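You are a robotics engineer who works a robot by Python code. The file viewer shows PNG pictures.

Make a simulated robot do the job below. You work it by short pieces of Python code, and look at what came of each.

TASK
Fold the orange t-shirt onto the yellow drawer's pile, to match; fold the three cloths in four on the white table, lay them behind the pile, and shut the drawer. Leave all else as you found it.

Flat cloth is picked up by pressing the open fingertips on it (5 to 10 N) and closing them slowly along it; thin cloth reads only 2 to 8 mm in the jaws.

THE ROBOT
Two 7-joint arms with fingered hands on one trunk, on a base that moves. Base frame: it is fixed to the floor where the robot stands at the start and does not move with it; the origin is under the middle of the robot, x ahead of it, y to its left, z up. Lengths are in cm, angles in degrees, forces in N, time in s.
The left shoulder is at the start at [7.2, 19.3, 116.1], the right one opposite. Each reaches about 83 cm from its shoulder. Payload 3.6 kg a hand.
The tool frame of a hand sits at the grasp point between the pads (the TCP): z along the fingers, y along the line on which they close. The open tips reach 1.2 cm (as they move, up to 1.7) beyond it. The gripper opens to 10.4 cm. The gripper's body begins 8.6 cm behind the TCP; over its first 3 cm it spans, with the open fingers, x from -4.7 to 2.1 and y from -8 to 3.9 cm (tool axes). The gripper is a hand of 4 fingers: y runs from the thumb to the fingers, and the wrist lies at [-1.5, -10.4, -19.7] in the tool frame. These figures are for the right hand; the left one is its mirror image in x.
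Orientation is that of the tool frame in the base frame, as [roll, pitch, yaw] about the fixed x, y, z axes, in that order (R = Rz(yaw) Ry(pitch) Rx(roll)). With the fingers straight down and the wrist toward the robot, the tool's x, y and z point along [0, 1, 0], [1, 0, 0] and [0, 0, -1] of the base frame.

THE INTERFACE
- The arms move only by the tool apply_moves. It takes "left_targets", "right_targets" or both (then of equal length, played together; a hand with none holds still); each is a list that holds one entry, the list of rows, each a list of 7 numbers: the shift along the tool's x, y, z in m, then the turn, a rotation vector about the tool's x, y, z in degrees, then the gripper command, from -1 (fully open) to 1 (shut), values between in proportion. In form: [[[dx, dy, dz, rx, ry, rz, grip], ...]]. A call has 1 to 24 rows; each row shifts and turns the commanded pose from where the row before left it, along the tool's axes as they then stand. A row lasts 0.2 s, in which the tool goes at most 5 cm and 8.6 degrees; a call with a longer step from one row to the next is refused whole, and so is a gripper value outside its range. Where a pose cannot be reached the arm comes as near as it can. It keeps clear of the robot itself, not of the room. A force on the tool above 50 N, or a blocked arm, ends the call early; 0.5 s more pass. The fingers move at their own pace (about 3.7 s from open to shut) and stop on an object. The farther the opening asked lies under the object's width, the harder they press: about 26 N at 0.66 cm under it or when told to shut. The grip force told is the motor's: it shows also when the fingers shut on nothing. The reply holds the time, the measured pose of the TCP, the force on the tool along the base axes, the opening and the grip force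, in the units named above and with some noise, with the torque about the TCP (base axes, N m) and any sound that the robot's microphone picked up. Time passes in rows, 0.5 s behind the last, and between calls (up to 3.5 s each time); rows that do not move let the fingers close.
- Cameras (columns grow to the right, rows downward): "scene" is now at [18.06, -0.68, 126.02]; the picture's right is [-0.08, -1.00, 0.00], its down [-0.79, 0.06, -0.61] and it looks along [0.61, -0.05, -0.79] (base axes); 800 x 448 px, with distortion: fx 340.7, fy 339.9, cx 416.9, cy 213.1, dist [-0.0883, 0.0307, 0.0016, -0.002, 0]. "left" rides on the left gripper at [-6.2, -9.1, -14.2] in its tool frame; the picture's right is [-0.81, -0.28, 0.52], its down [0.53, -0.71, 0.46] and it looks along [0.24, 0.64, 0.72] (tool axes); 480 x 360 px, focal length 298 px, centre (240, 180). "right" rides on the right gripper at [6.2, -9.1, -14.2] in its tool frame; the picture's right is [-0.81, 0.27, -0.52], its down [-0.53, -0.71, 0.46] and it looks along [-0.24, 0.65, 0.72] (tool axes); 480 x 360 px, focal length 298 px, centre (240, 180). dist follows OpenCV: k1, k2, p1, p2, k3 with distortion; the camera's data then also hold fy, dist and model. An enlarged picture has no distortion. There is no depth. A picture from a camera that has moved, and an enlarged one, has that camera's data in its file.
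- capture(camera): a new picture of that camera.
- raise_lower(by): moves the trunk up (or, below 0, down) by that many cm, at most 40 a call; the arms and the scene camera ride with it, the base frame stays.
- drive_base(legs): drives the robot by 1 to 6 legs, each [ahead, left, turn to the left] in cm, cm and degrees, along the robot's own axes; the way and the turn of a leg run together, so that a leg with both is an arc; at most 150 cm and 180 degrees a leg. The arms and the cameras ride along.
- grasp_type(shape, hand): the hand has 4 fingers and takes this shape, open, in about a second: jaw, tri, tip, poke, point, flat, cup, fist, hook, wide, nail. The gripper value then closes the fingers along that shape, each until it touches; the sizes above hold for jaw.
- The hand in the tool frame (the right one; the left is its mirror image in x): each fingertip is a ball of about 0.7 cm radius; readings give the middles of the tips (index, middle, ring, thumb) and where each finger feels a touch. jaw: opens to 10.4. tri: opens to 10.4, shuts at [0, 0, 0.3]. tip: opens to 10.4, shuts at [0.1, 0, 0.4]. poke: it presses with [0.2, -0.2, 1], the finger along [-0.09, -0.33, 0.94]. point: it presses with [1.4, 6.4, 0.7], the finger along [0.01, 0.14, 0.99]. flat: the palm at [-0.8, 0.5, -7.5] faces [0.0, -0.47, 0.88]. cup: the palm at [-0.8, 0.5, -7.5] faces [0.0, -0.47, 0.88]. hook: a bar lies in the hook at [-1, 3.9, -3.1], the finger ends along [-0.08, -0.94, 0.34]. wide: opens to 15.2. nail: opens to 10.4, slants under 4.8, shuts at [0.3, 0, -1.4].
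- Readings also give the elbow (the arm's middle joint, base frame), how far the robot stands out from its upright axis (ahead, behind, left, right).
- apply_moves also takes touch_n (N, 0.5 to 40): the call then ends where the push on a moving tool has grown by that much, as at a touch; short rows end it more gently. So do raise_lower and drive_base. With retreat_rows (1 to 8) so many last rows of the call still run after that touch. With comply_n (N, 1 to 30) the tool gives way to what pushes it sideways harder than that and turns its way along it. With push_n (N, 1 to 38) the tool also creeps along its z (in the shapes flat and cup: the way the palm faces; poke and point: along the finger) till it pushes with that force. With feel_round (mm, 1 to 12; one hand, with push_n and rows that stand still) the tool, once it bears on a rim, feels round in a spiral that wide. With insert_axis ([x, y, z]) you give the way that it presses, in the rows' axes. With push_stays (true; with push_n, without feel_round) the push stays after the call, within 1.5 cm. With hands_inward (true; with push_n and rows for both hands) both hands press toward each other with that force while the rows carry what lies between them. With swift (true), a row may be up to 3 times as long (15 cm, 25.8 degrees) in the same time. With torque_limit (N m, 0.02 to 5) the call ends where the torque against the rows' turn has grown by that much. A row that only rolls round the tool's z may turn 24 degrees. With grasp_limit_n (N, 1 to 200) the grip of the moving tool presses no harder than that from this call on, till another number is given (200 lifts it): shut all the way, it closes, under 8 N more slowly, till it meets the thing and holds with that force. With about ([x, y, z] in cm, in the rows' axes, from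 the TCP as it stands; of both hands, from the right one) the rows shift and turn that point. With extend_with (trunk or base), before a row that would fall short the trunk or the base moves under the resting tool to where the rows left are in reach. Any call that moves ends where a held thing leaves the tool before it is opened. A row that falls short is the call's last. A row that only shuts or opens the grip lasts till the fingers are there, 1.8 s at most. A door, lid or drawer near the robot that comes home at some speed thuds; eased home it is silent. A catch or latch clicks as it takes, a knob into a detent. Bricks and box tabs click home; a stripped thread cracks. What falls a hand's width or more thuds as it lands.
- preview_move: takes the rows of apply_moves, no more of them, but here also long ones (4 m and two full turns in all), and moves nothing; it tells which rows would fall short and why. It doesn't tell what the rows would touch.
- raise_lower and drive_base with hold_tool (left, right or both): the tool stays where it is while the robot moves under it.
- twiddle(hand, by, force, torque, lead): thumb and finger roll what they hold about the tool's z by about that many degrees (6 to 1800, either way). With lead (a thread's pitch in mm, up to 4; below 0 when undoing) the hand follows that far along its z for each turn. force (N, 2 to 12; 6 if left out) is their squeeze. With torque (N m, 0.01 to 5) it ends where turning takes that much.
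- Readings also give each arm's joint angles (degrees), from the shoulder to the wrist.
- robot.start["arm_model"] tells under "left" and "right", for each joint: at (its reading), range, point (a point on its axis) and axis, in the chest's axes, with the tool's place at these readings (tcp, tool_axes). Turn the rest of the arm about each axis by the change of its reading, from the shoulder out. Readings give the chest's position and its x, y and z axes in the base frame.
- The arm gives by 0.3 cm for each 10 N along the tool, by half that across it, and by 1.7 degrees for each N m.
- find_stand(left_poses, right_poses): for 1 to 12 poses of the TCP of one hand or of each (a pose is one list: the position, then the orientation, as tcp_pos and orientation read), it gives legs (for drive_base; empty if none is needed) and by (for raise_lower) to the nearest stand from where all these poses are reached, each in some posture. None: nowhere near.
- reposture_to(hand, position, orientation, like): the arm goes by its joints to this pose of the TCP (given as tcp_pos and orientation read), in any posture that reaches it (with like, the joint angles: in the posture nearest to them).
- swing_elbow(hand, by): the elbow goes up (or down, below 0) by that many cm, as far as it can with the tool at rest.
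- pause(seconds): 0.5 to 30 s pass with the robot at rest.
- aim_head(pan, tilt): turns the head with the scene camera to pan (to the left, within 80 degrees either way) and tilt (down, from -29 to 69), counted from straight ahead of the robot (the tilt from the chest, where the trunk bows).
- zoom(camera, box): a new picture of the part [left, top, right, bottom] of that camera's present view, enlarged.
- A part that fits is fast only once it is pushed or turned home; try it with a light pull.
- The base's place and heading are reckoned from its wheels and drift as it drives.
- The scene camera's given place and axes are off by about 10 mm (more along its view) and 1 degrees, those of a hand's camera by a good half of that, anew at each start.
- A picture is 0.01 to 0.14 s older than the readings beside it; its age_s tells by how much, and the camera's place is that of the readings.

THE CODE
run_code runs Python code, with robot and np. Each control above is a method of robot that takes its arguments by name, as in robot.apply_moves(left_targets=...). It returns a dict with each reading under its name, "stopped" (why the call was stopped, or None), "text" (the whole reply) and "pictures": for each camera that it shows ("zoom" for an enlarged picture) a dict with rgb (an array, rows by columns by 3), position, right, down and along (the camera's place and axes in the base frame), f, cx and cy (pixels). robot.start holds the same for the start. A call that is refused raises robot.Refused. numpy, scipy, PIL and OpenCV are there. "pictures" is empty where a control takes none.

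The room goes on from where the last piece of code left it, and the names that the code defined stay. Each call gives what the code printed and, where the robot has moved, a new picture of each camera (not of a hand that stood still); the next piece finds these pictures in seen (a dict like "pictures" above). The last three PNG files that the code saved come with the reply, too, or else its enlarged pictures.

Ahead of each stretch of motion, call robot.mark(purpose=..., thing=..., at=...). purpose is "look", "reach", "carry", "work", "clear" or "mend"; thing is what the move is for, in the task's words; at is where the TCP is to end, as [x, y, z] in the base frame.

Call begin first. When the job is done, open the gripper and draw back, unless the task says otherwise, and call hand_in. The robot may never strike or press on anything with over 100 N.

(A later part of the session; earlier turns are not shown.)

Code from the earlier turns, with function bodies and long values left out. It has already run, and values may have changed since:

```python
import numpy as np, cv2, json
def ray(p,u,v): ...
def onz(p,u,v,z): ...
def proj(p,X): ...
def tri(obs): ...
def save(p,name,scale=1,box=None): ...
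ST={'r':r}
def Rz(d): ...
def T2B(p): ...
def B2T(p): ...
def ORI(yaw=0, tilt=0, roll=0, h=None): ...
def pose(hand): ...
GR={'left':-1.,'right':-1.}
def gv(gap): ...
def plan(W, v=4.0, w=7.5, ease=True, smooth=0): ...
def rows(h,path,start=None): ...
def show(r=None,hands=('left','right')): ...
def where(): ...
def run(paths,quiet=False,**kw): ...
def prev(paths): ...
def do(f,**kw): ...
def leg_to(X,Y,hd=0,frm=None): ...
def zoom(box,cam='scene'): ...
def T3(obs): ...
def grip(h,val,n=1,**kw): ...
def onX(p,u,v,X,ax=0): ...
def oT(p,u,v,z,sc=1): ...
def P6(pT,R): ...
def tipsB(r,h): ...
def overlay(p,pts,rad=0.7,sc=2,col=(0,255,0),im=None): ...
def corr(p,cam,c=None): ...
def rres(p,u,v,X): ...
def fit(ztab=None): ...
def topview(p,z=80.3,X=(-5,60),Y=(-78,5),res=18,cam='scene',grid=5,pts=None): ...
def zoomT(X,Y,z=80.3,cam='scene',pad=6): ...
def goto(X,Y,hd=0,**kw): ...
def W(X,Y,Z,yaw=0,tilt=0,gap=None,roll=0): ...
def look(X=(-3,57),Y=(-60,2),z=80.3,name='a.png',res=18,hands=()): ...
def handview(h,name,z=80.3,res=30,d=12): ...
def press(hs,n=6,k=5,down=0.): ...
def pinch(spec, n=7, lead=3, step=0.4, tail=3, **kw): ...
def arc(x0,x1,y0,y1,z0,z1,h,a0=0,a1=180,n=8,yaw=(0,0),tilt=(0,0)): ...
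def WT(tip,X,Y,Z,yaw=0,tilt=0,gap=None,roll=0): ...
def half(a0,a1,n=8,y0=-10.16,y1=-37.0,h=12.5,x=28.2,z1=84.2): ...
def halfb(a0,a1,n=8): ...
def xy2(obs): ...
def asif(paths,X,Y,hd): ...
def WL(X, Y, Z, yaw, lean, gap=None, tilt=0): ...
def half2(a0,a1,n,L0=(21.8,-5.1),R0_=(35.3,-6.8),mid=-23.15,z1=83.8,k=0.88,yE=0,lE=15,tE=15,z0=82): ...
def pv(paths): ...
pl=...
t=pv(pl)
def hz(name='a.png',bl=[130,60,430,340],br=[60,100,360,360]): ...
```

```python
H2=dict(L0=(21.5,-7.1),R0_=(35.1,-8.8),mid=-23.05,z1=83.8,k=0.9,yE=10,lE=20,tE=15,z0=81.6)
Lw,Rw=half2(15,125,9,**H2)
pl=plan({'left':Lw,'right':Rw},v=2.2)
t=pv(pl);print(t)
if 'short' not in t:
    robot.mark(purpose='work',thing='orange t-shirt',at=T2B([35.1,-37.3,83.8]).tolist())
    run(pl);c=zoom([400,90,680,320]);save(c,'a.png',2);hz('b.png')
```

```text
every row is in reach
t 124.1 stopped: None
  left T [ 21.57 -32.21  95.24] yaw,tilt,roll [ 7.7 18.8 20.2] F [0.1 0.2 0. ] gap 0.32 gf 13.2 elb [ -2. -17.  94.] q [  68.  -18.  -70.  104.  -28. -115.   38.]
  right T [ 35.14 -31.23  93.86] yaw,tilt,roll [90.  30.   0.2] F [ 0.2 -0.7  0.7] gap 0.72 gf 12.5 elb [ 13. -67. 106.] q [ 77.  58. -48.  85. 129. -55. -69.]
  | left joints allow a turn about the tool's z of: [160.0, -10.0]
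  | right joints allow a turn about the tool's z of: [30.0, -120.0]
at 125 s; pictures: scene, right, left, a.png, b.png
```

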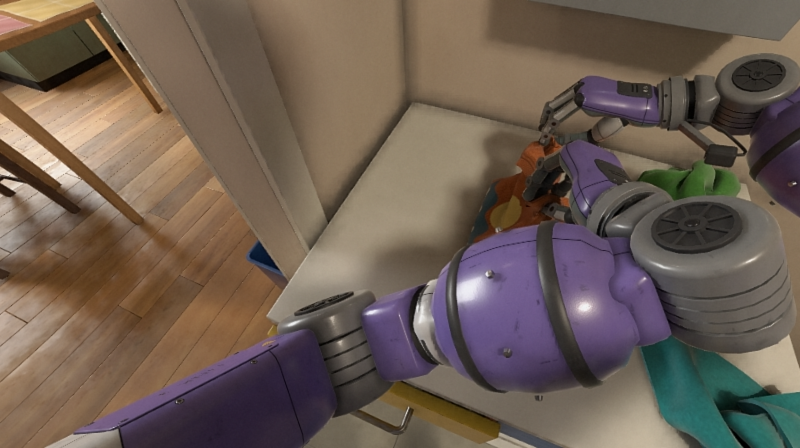

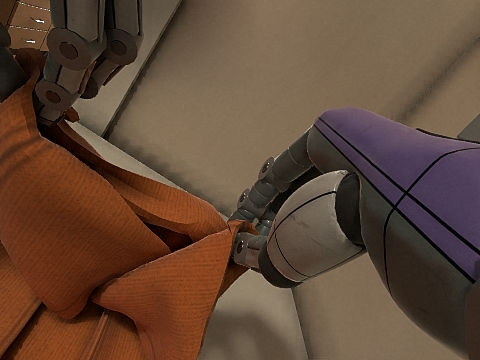

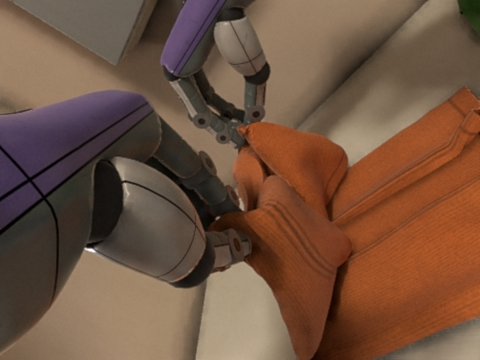

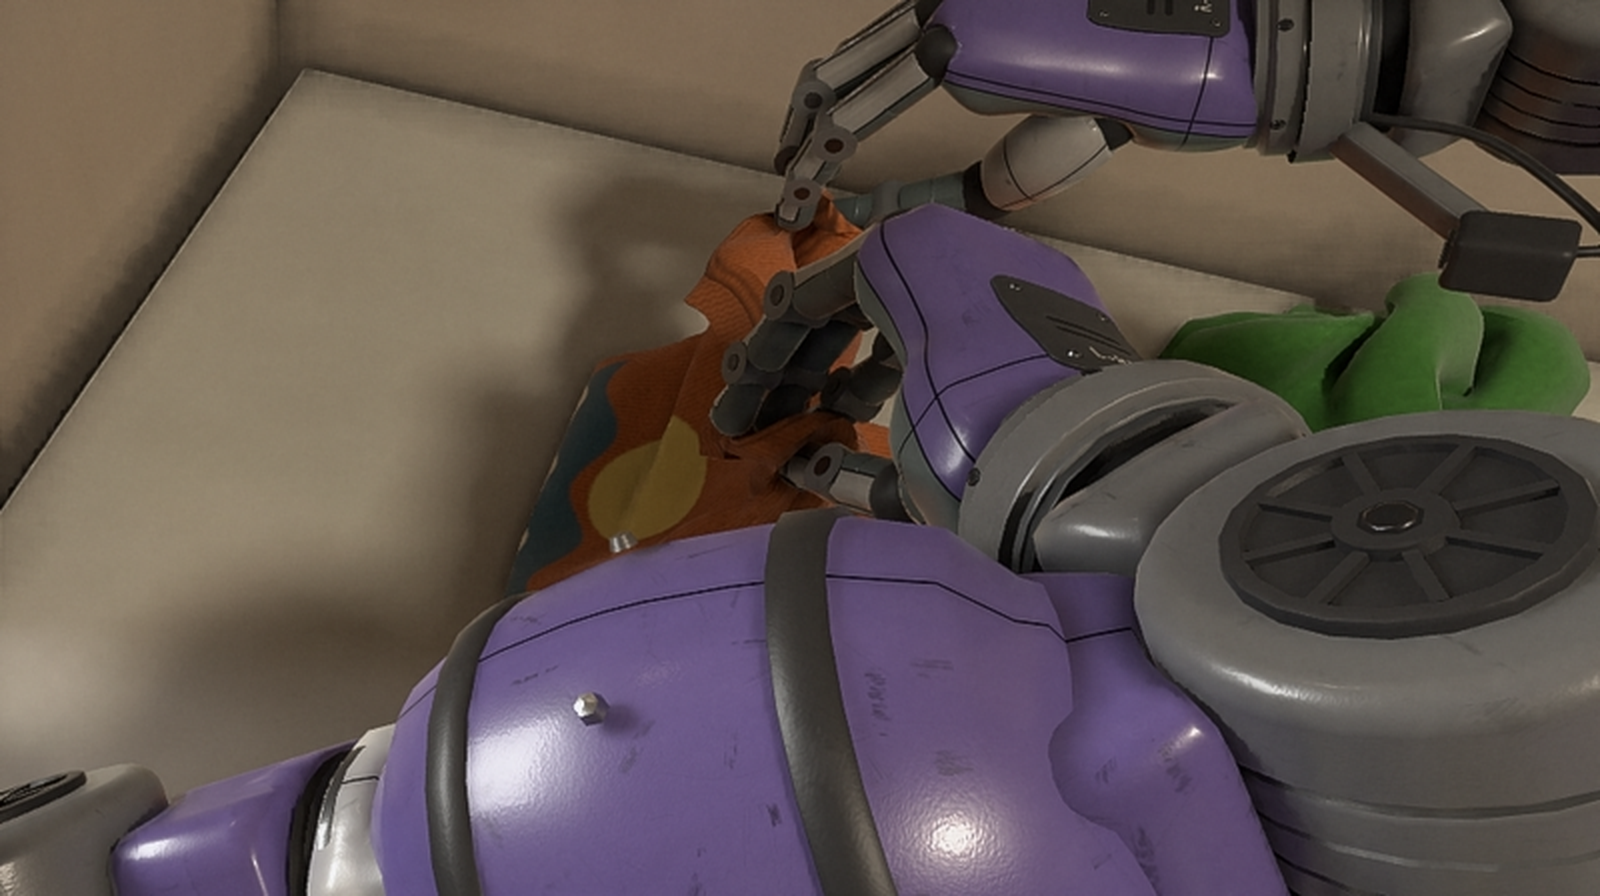

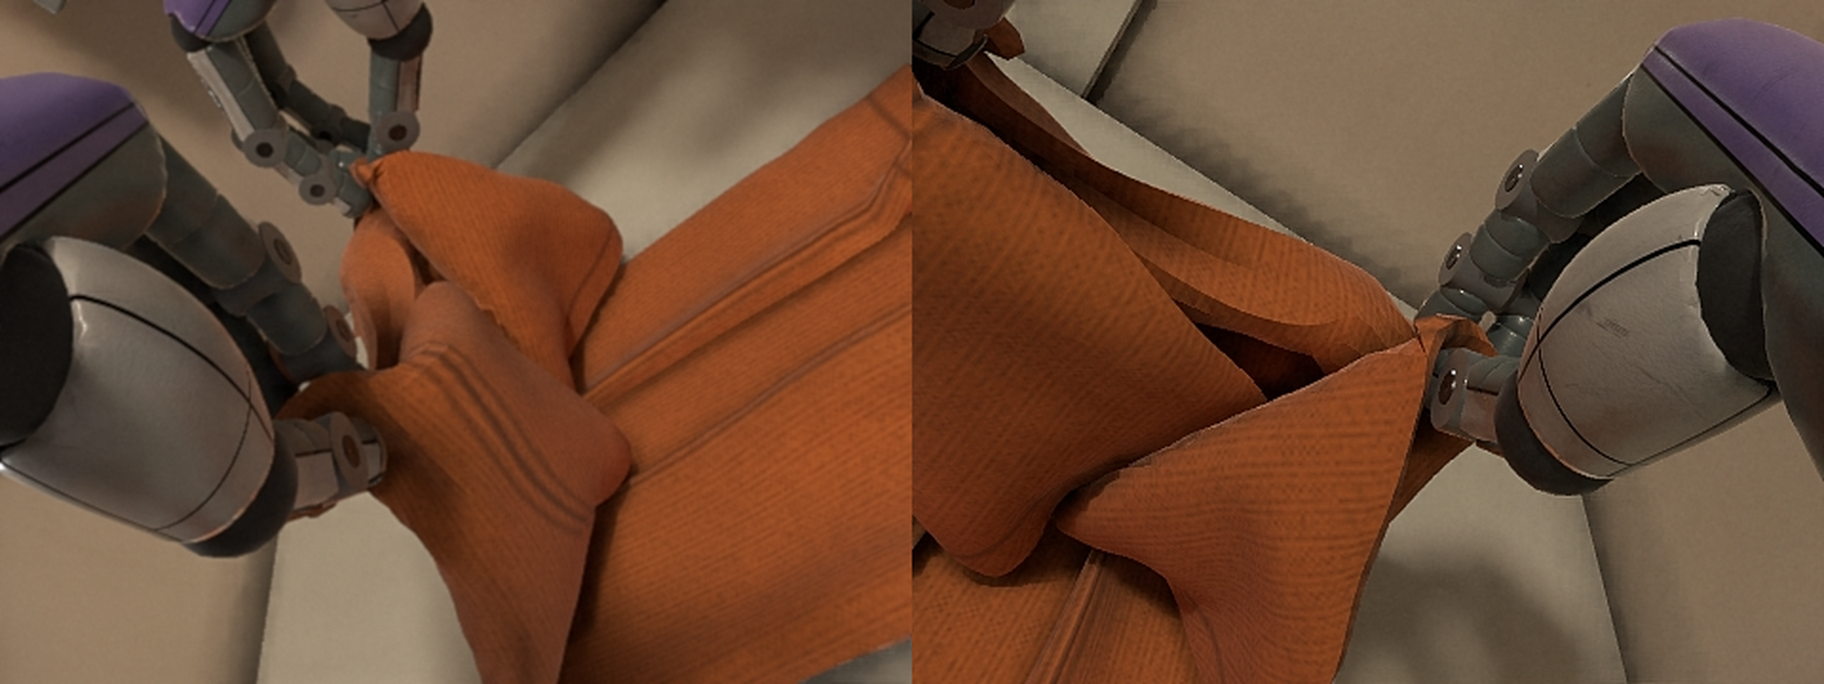

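```python
Lw,Rw=half2(125,180,5,**H2)
pl=plan({'left':Lw,'right':Rw},v=1.8)
t=pv(pl);print(t)
if 'short' not in t:
    run(pl);look(X=(10,50),Y=(-55,-10),res=24,z=81.5);hz('b.png',bl=[150,60,480,360])
```

```text
every row is in reach
t 127.3 stopped: None
  left T [ 21.48 -38.94  83.76] yaw,tilt,roll [ 4.2 17.5 20.8] F [-0.1 -0.1  0.6] gap 0.32 gf 12.7 elb [ -2. -18.  95.] q [  72.  -20.  -90.   85.  -16. -106.   63.]
  right T [ 35.16 -37.35  83.74] yaw,tilt,roll [89.9 30.   0.3] F [ 0.  -0.8  1.5] gap 0.72 gf 13.0 elb [ 11. -67. 102.] q [ 65.  57. -44.  72. 135. -60. -89.]
  | left joints allow a turn about the tool's z of: [130.0, -10.0]
  | right joints allow a turn about the tool's z of: [40.0, -100.0]
at 129 s; pictures: scene, right, left, a.png, b.png
```

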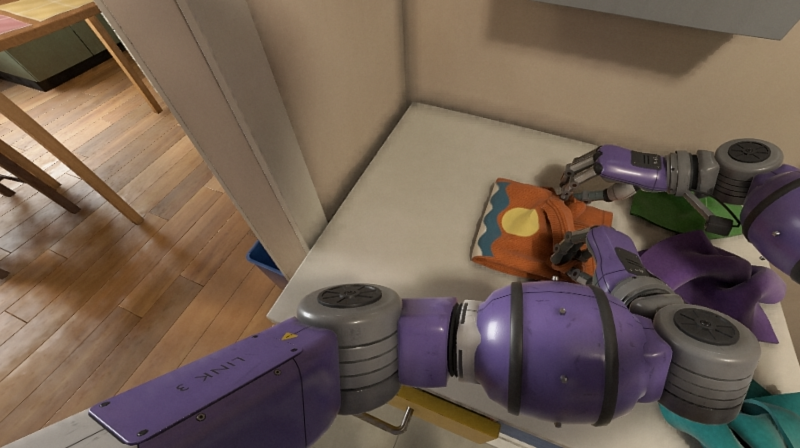

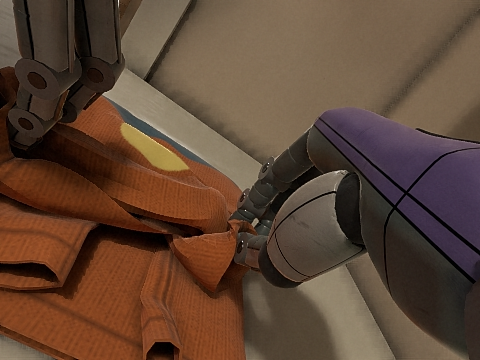

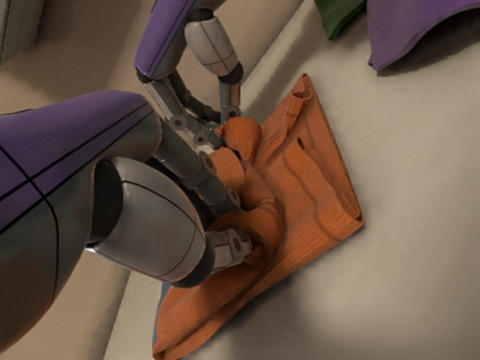

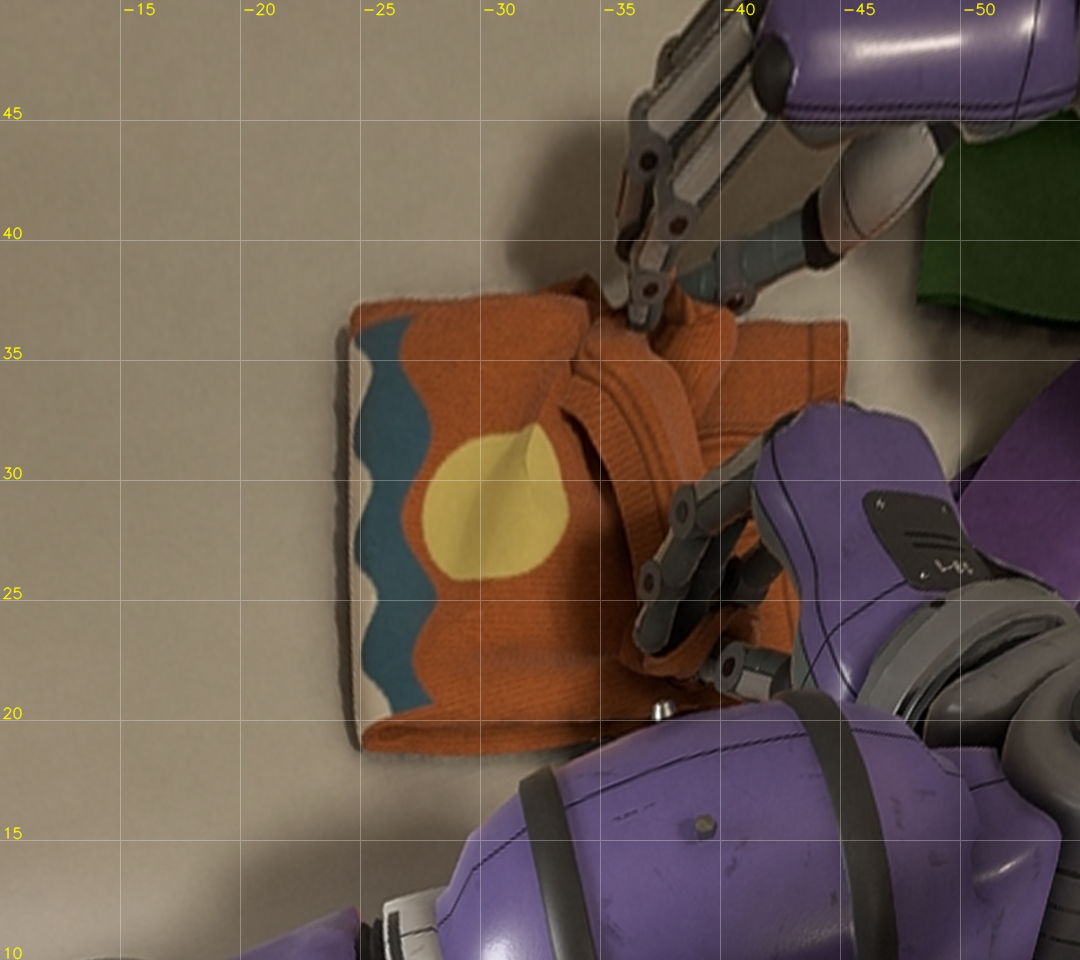

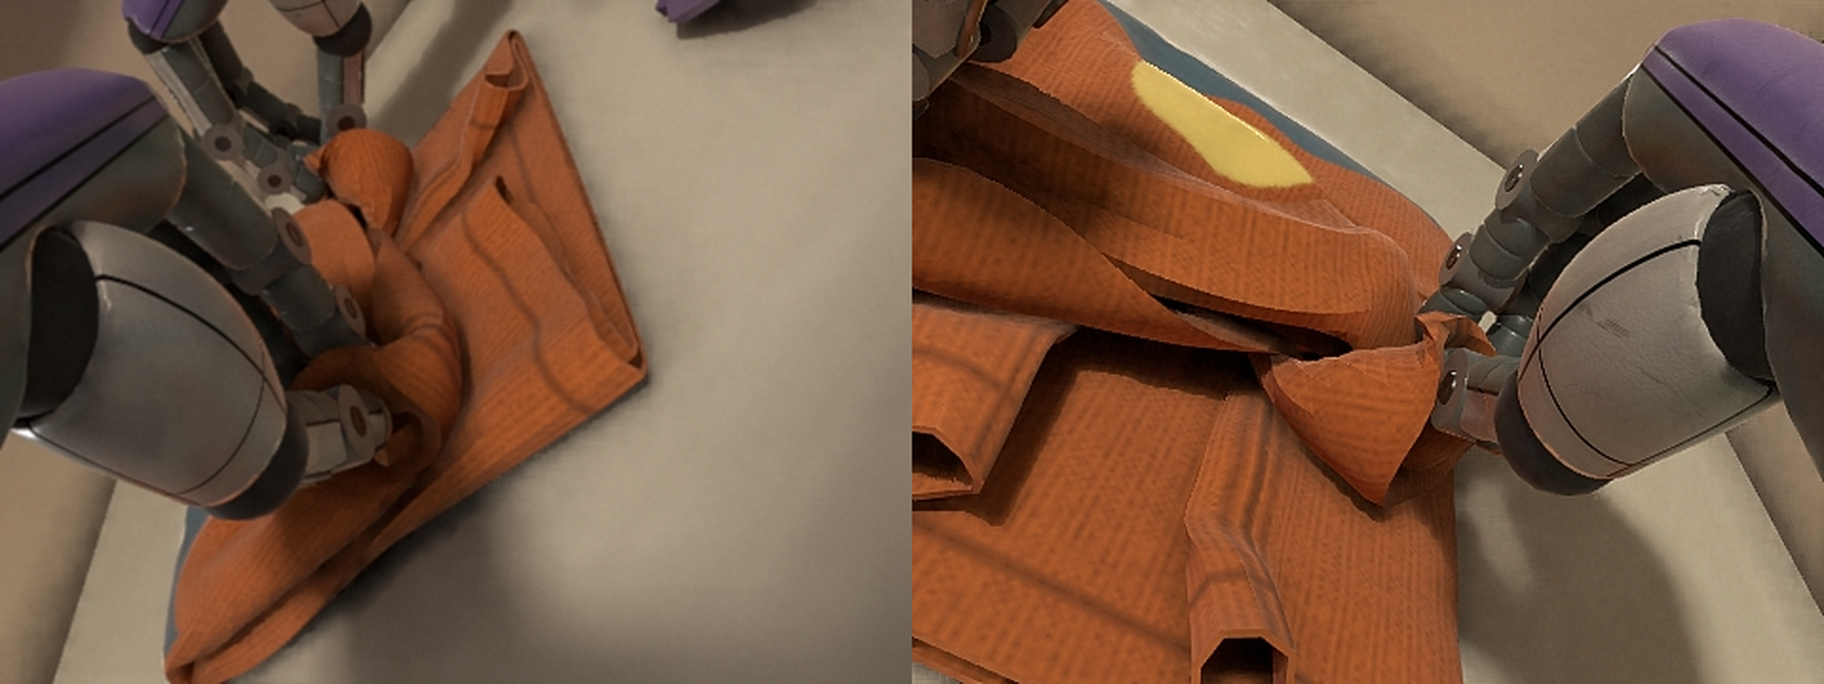

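```python
robot.mark(purpose='clear',thing='orange t-shirt',at=T2B([35,-47,88]).tolist())
Lw=[WL(21.4,-39.0,83.8,10,19,1.4,15),WL(21.3,-39.1,83.9,10,17,2.0,14),WL(21.2,-39.4,84.0,9,15,2.6,12),WL(21.1,-40,84.1,8,12,3.0,10),WL(21.0,-41,84.0,6,9,3,8),WL(20.9,-42.2,83.9,4,6,3,6),WL(20.8,-43.4,83.9,2,3,3,6),WL(20.8,-44.5,84,0,0,3,6),WL(20.6,-45.2,84.8,-3,-2,3,8),WL(20,-45,86.3,-6,-2,3,10),WL(19,-43.5,87.6,-8,-2,3,13),WL(17.6,-41,88.3,-8,-1,3,17),WL(16.5,-37.5,88.3,-8,0,3,22),WL(15.8,-33.5,88,-6,0,3,26),WL(15.5,-29.5,87.5,-4,0,3,30),WL(15.5,-25.5,87,-2,0,3,33),WL(15.5,-22,86.5,0,0,3,35),WL(15.5,-20.5,86.5,0,0,3,35)]
Rw=[W(35.1,-37.6,83.8,90,24,1.4),W(35.1,-37.9,83.8,90,17,2.0),W(35.1,-38.4,83.7,90,10,2.4),W(35,-39.1,83.5,90,3,2.4),W(35,-40.1,83.3,90,-3,2.4),W(34.9,-41.3,83.2,90,-8,2.4),W(34.9,-42.5,83.1,90,-10,2.4),W(34.8,-43.7,83.1,90,-10,2.4),W(34.8,-44.9,83.2,90,-10,2.4),W(34.8,-46,83.6,90,-10,2.4),W(34.8,-46.8,84.8,90,-8,2.4),W(34.8,-47.2,86.3,90,-5,2.4),W(34.8,-47.4,87.6,90,-2,2.4),W(34.8,-47.4,88.5,90,0,2.4)]+[W(34.8,-47.4,88.5,90,0,2.4)]*4
t=pv({'left':Lw,'right':Rw});print(t)
if 'short' not in t:
    run({'left':Lw,'right':Rw});look(X=(10,50),Y=(-55,-10),res=24,z=81.5);c=zoom([450,150,650,310]);save(c,'b.png',2)
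```

```text
every row is in reach
t 133.0 stopped: None
  left T [ 15.58 -20.46  86.53] yaw,tilt,roll [-0.2 35.2 -0.1] F [-0.4 -0.  -0.2] gap 2.9 gf 0.0 elb [-12.   9.  98.] q [ 78.  35. -98. 134. -28. -80.  85.]
  right T [ 34.72 -47.35  88.47] yaw,tilt,roll [89.9  0.  -0.4] F [ 0.4 -0.3  0.1] gap 2.44 gf 0.1 elb [ 10. -71. 110.] q [ 83.  71. -58.  86. 112. -68. -64.]
  | left joints allow a turn about the tool's z of: [120.0, -100.0]
  | right joints allow a turn about the tool's z of: [200.0, -120.0]
at 133 s; pictures: scene, right, left, a.png, b.png
```

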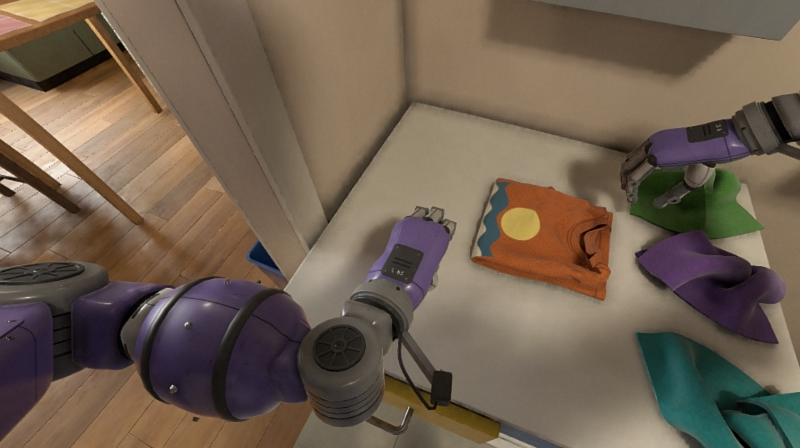

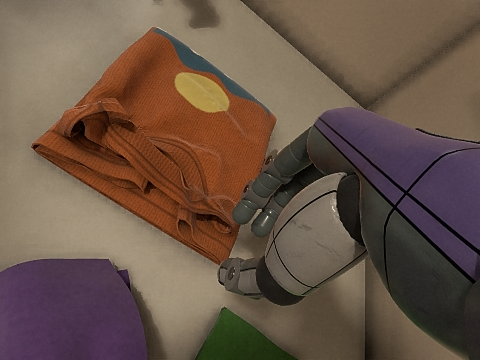

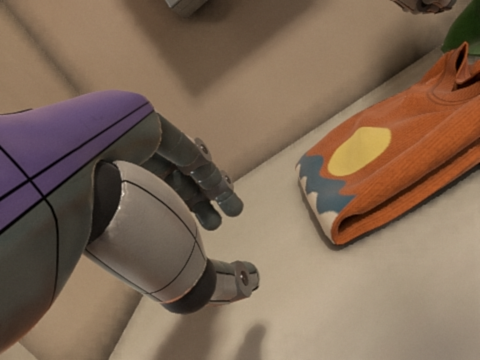

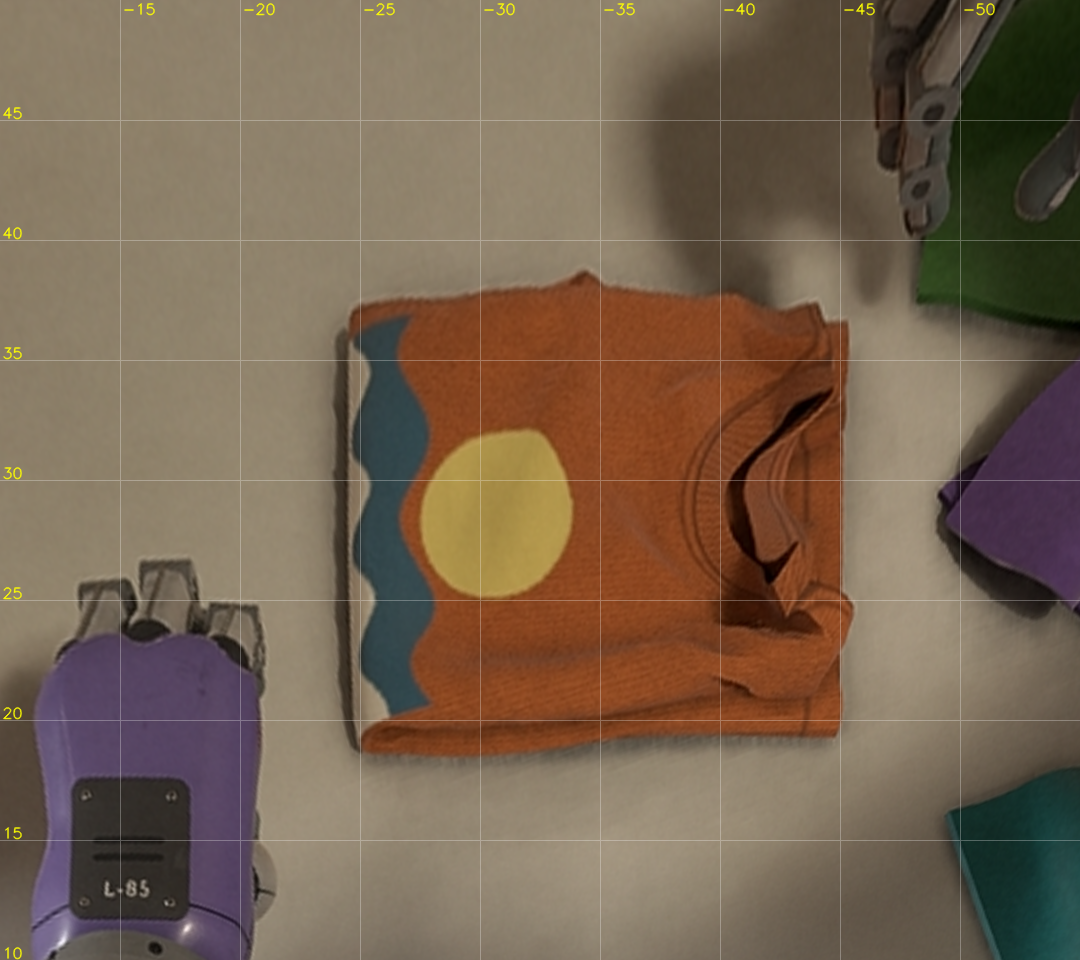

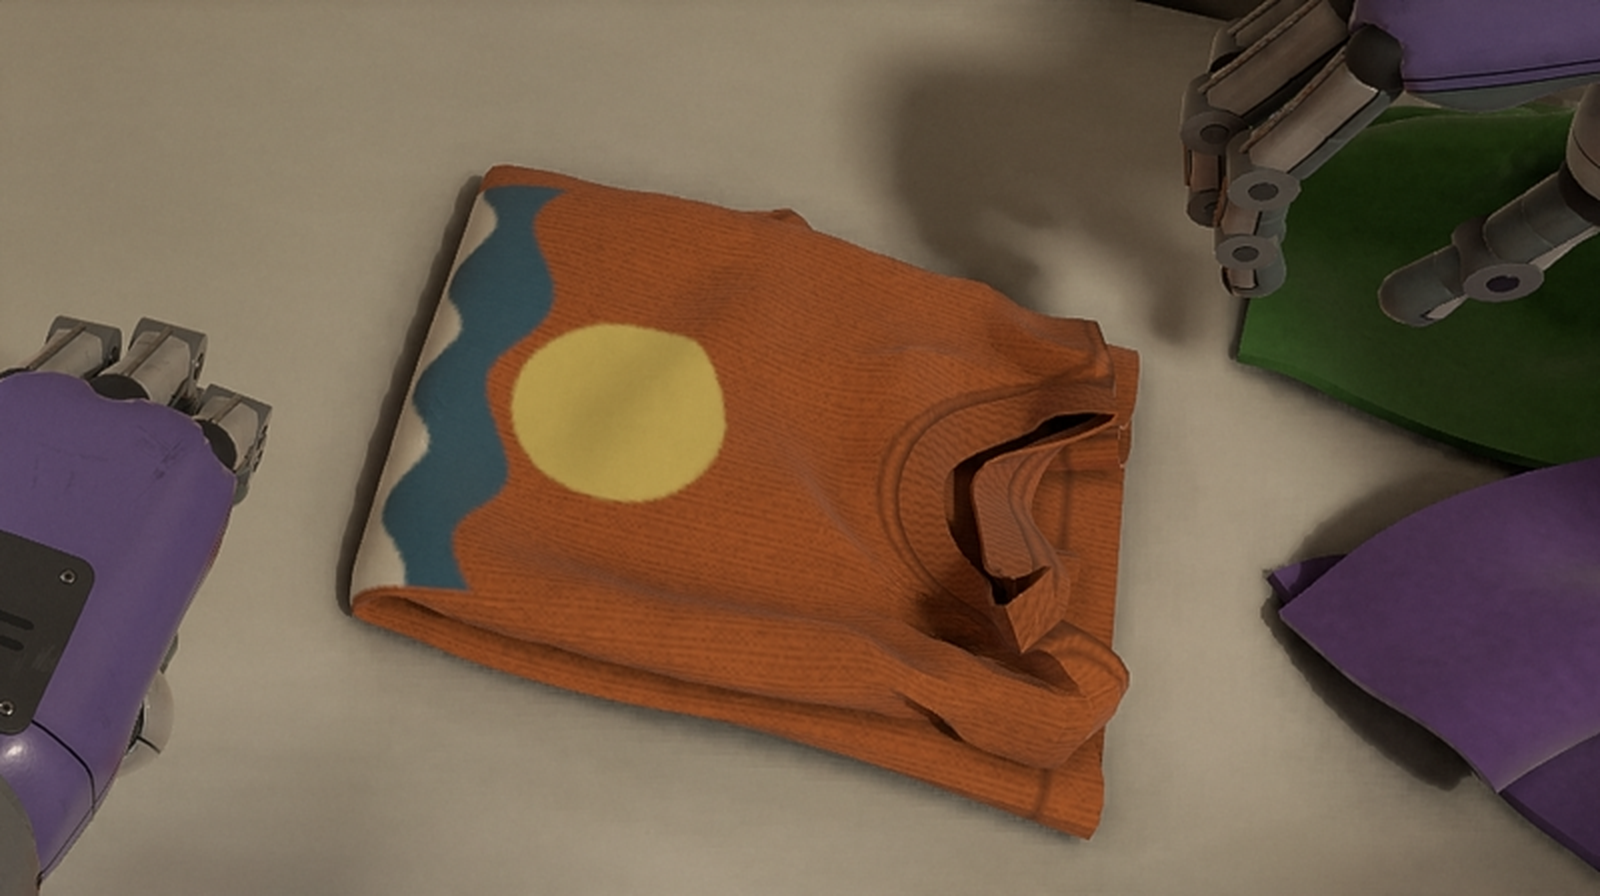

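```python
b=zoom([10,10,300,280],'right');save(b,'a.png',3)
a=zoom([280,20,480,270],'left');save(a,'b.png',3)
```

```text
at 133 s; pictures: a.png, b.png
```

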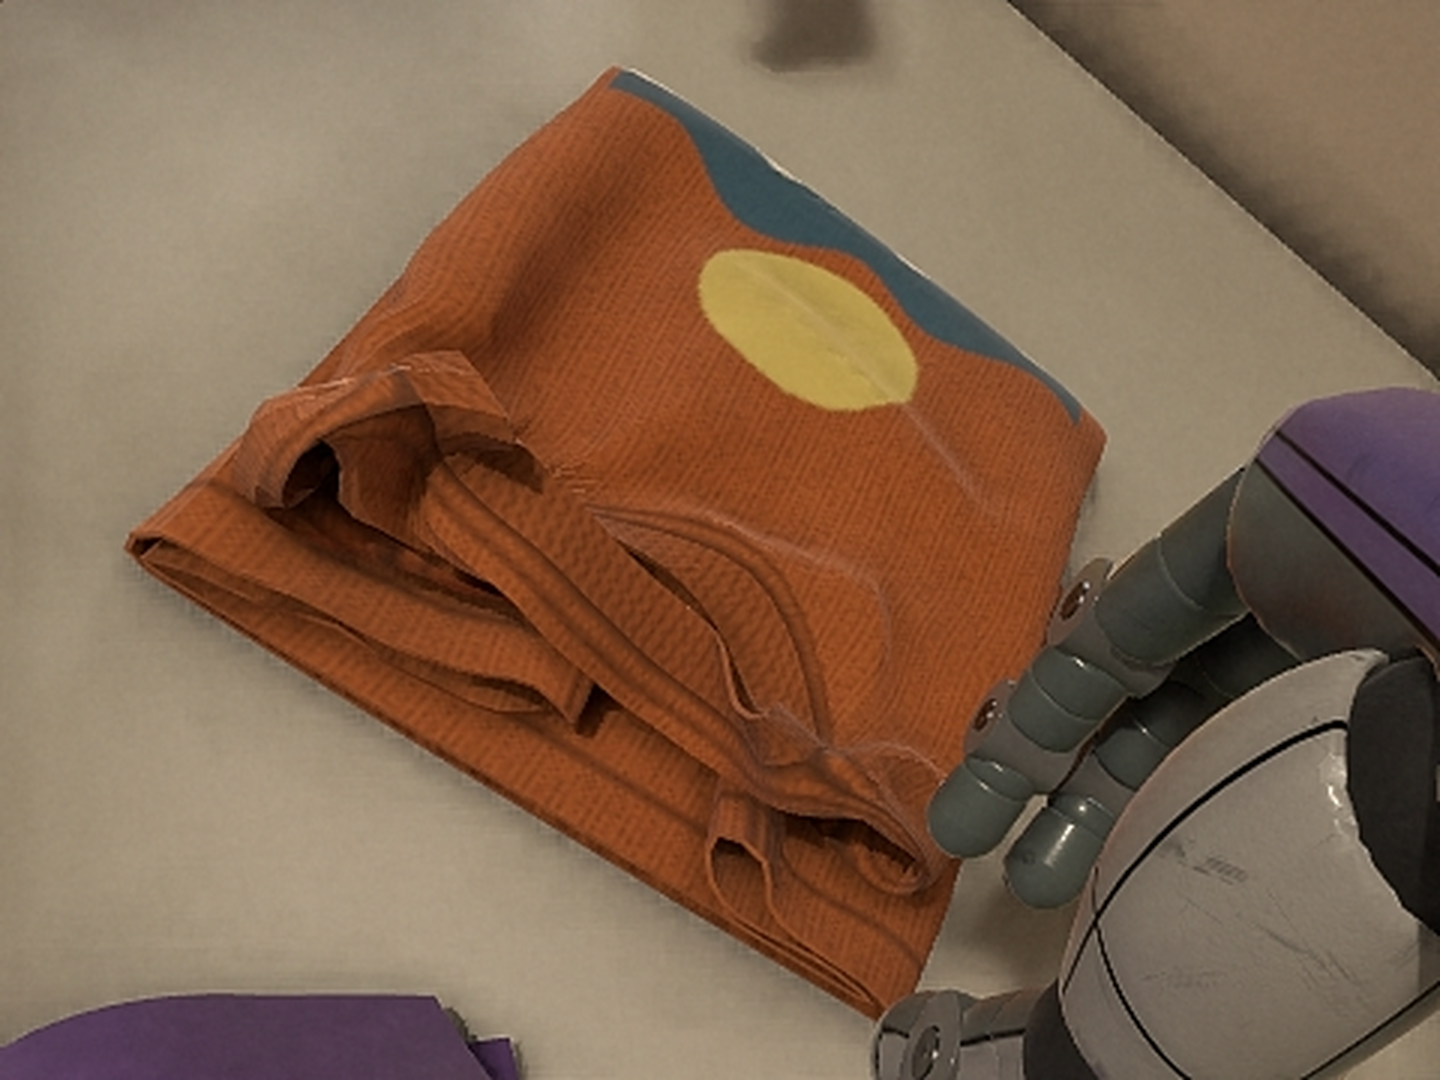

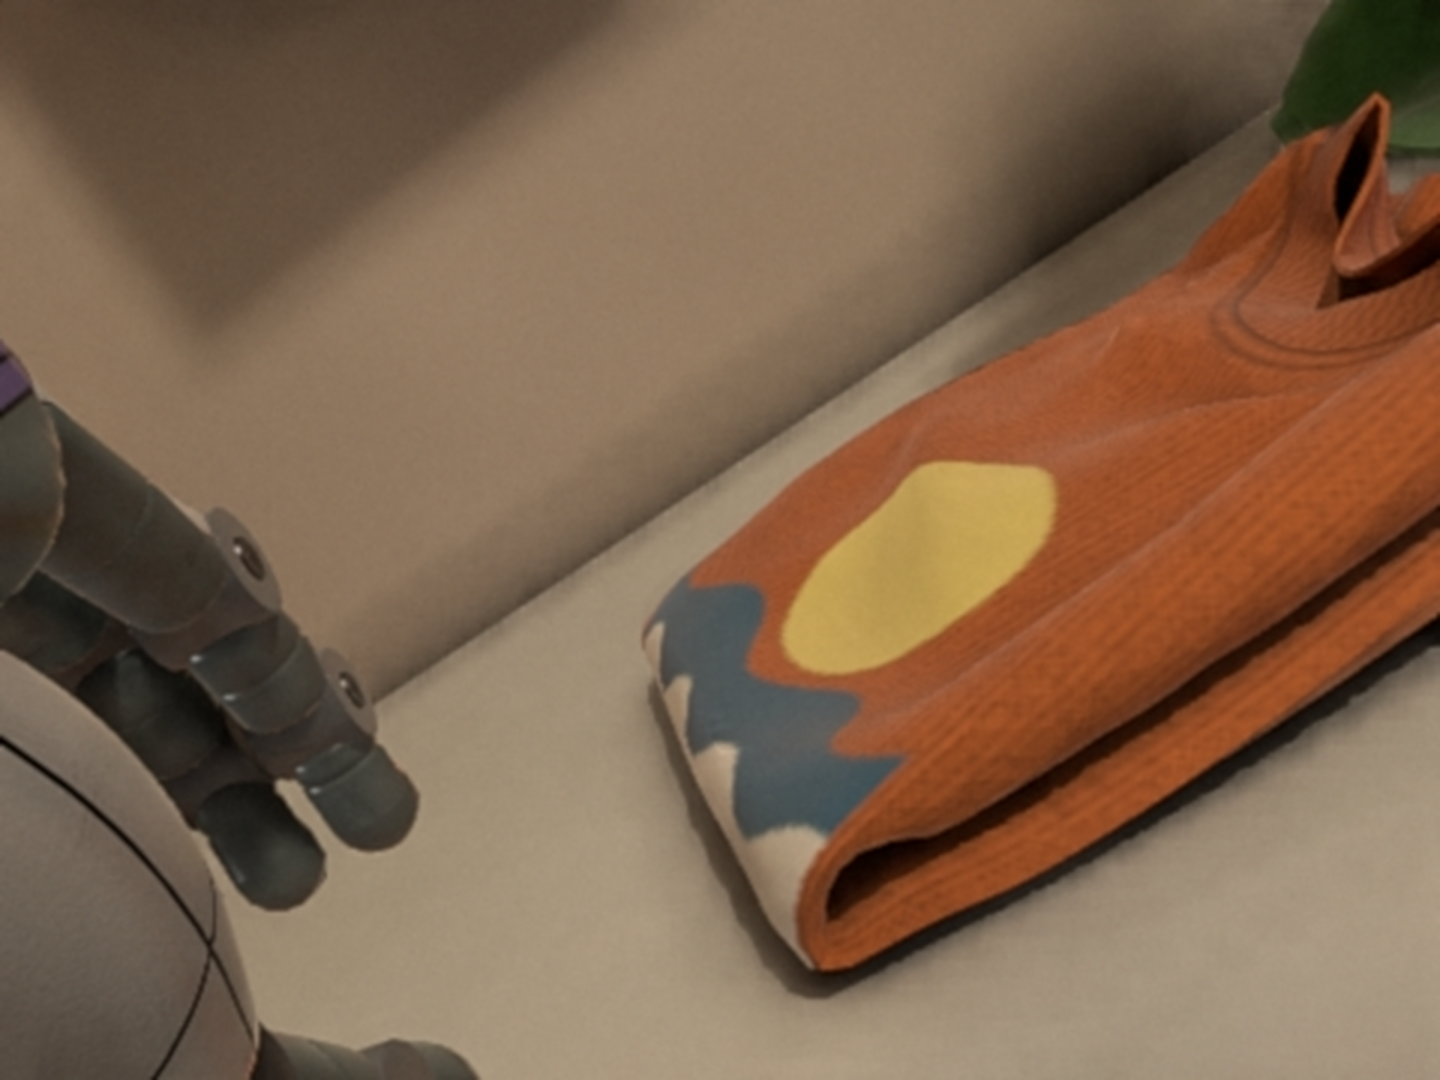

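```python
robot.mark(purpose='work',thing='orange t-shirt',at=T2B([26,-49,87]).tolist())
def stroke(X0,X1,y0=-36.5,y1=-48.3,z=83.15):
    return [W(X0,y0+1,86.5,90,-12),W(X0,y0,z+0.5,90,-12),W(X0,y0-2.5,z,90,-12),W(X1,y1+1,z,90,-12),W(X1,y1,z+1.2,90,-12),W(X1,y1+0.5,87.5,90,-10)]
wp=[W(27,-39,89,90,-8)]+stroke(21.2,20.3)+[W(25,-39,88.5,90,-12)]+stroke(26.3,26)
pl=plan({'right':wp},v=[3.5,3,1.6,1.4,1.4,1.4,2.5,3.5,3,1.6,1.4,1.4,1.4,2.5])
t=pv({'right':wp and [(a,b,GR['right']) for a,b,_ in wp]});print(t)
if 'short' not in t:
    run(pl);look(X=(10,50),Y=(-55,-10),res=24,z=81.5);c=zoom([450,150,650,310]);save(c,'b.png',2)
```

```text
every row is in reach
t 141.2 stopped: None
  right T [ 26.   -47.87  87.51] yaw,tilt,roll [ 90.1 -10.1   0.2] F [ 0.6 -0.1  0. ] gap 2.44 gf 0.0 elb [  7. -75. 113.] q [ 78.  81. -60. 110. 101. -64. -46.]
  | right joints allow a turn about the tool's z of: [120.0, -160.0]
at 141 s; pictures: scene, right, a.png, b.png
```

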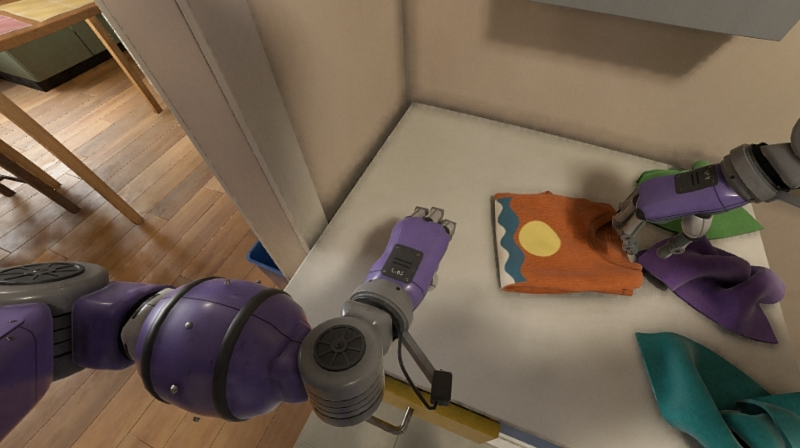

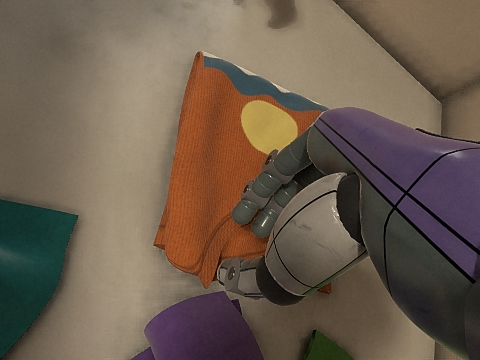

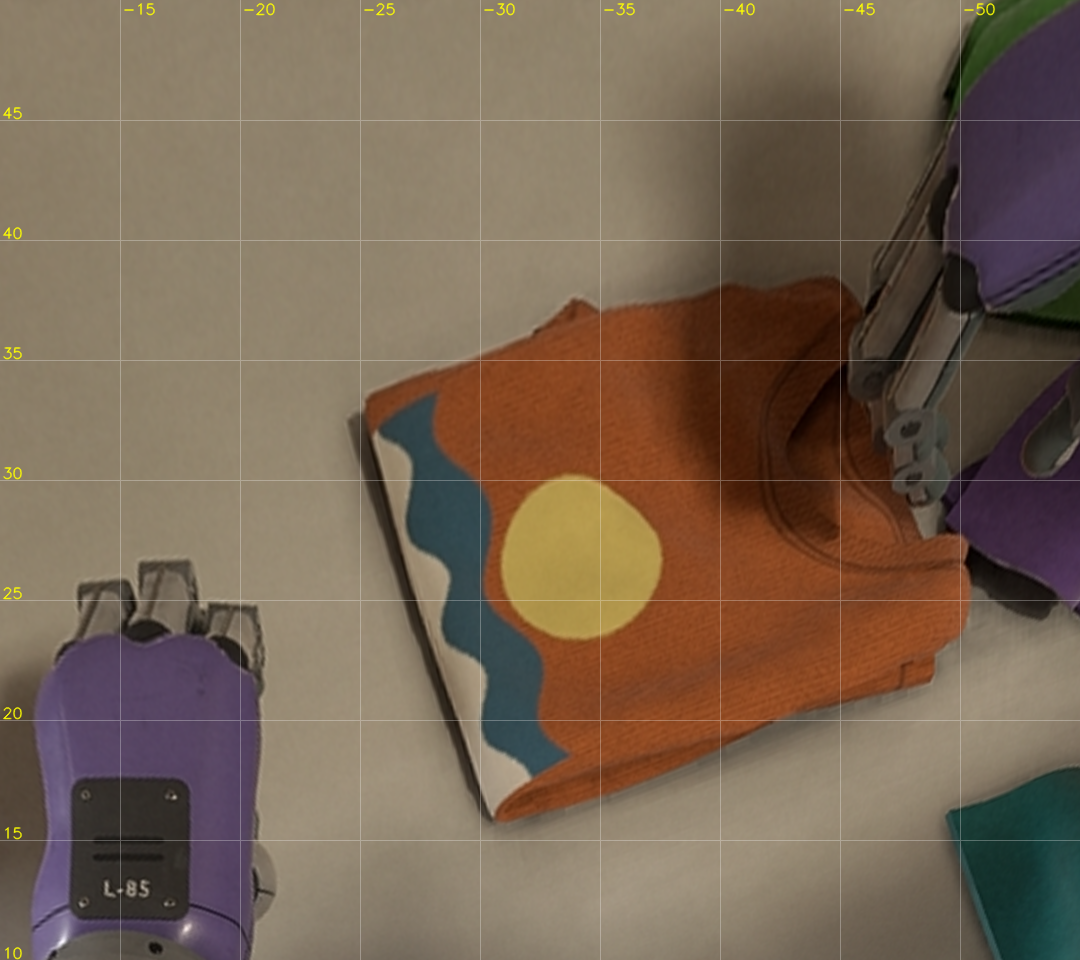

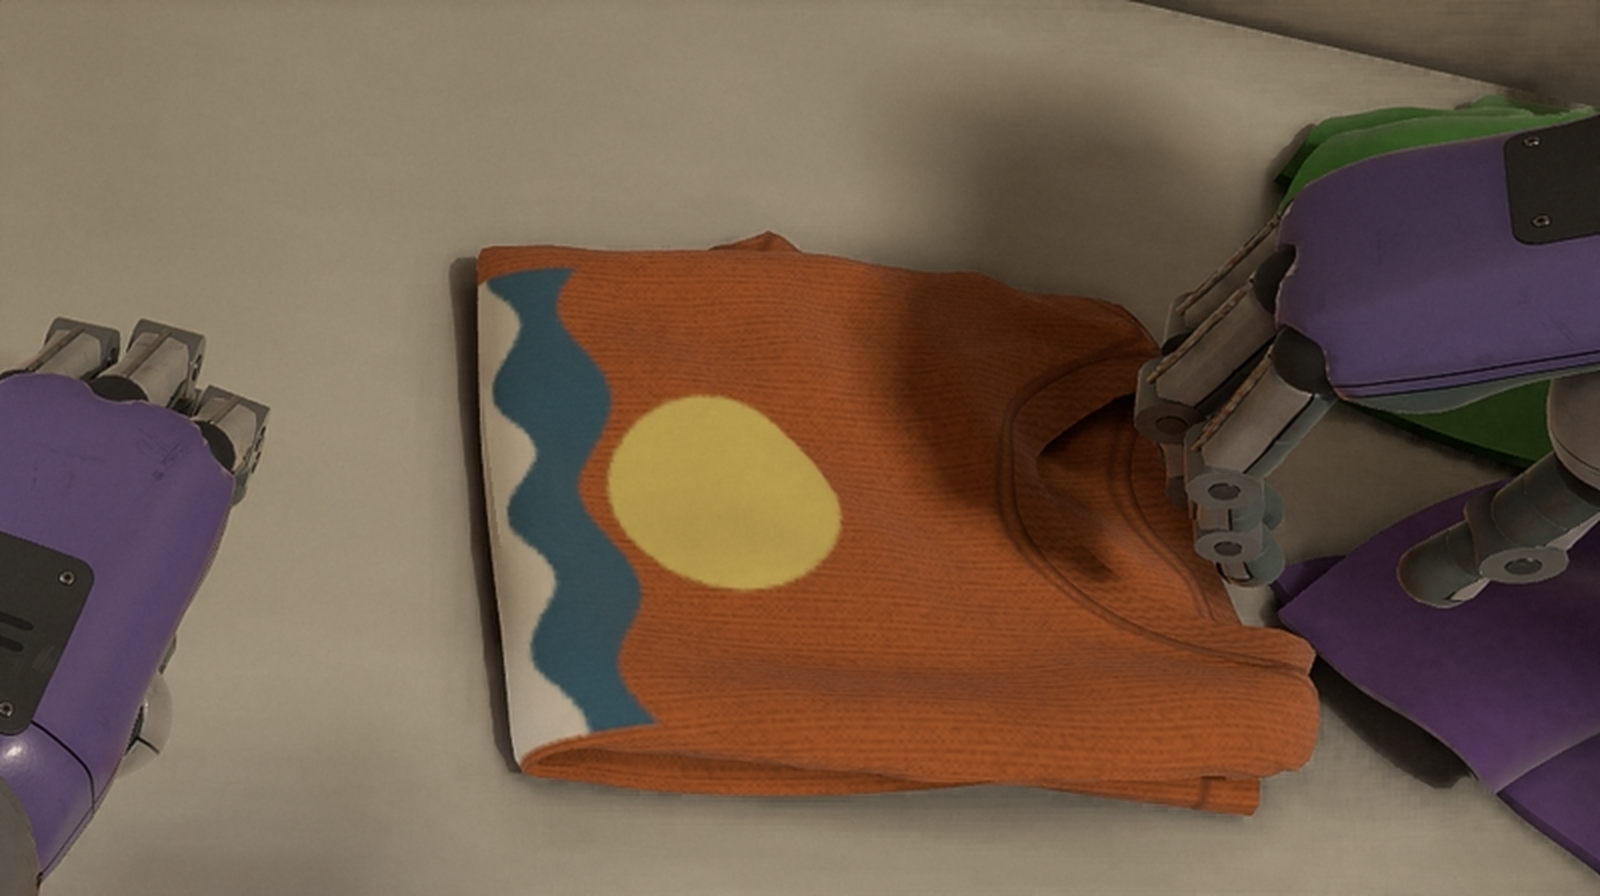

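```python
robot.mark(purpose='reach',thing='orange t-shirt',at=T2B([27.3,-37.6,82.5]).tolist())
pl=plan({'left':[W(11,-11,88,10,48,4),W(5.3,-4,89,20,55,4.5)],'right':[W(26.8,-42,88,50,-3,9.6),W(27.3,-37.3,85.5,17,0,9.6)]},smooth=2)
t=pv(pl);print(t)
PC=[(27.3,-37.3,17),(10.8,-18,90)]
sl=[W(PC[0][0]+(PC[1][0]-PC[0][0])*u,PC[0][1]+(PC[1][1]-PC[0][1])*u,82.2,17+73*u,0,9.6) for u in np.linspace(0,1,8)]
print(pv({'right':[W(26.8,-42,88,50,-3,9.6)]+sl,'left':[W(11,-11,88,10,48,4)]+[W(5.3,-4,89,20,55,4.5)]*8}))
if 'short' not in t:
    run(pl);look(X=(10,50),Y=(-55,-10),res=24,z=82,hands=('right',))
```

```text
every row is in reach
every row is in reach
t 144.1 stopped: None
  left T [ 5.32 -3.98 89.03] yaw,tilt,roll [20.  54.9 -0.2] F [-0.3  0.3  0.4] gap 4.42 gf 0.0 elb [-26.  15. 102.] q [  63.   63. -106.  140.  -71.  -91.  105.]
  right T [ 27.28 -37.25  85.55] yaw,tilt,roll [16.9  0.3  0.2] F [ 0.4 -0.3  0.3] gap 9.68 gf 0.1 elb [ 11. -70. 107.] q [ 76.  66. -65. 130.  34. -74.  70.]
  | left joints allow a turn about the tool's z of: [60.0, -120.0]
  | right joints allow a turn about the tool's z of: [100.0, -230.0]
at 144 s; pictures: scene, right, left, a.png
```

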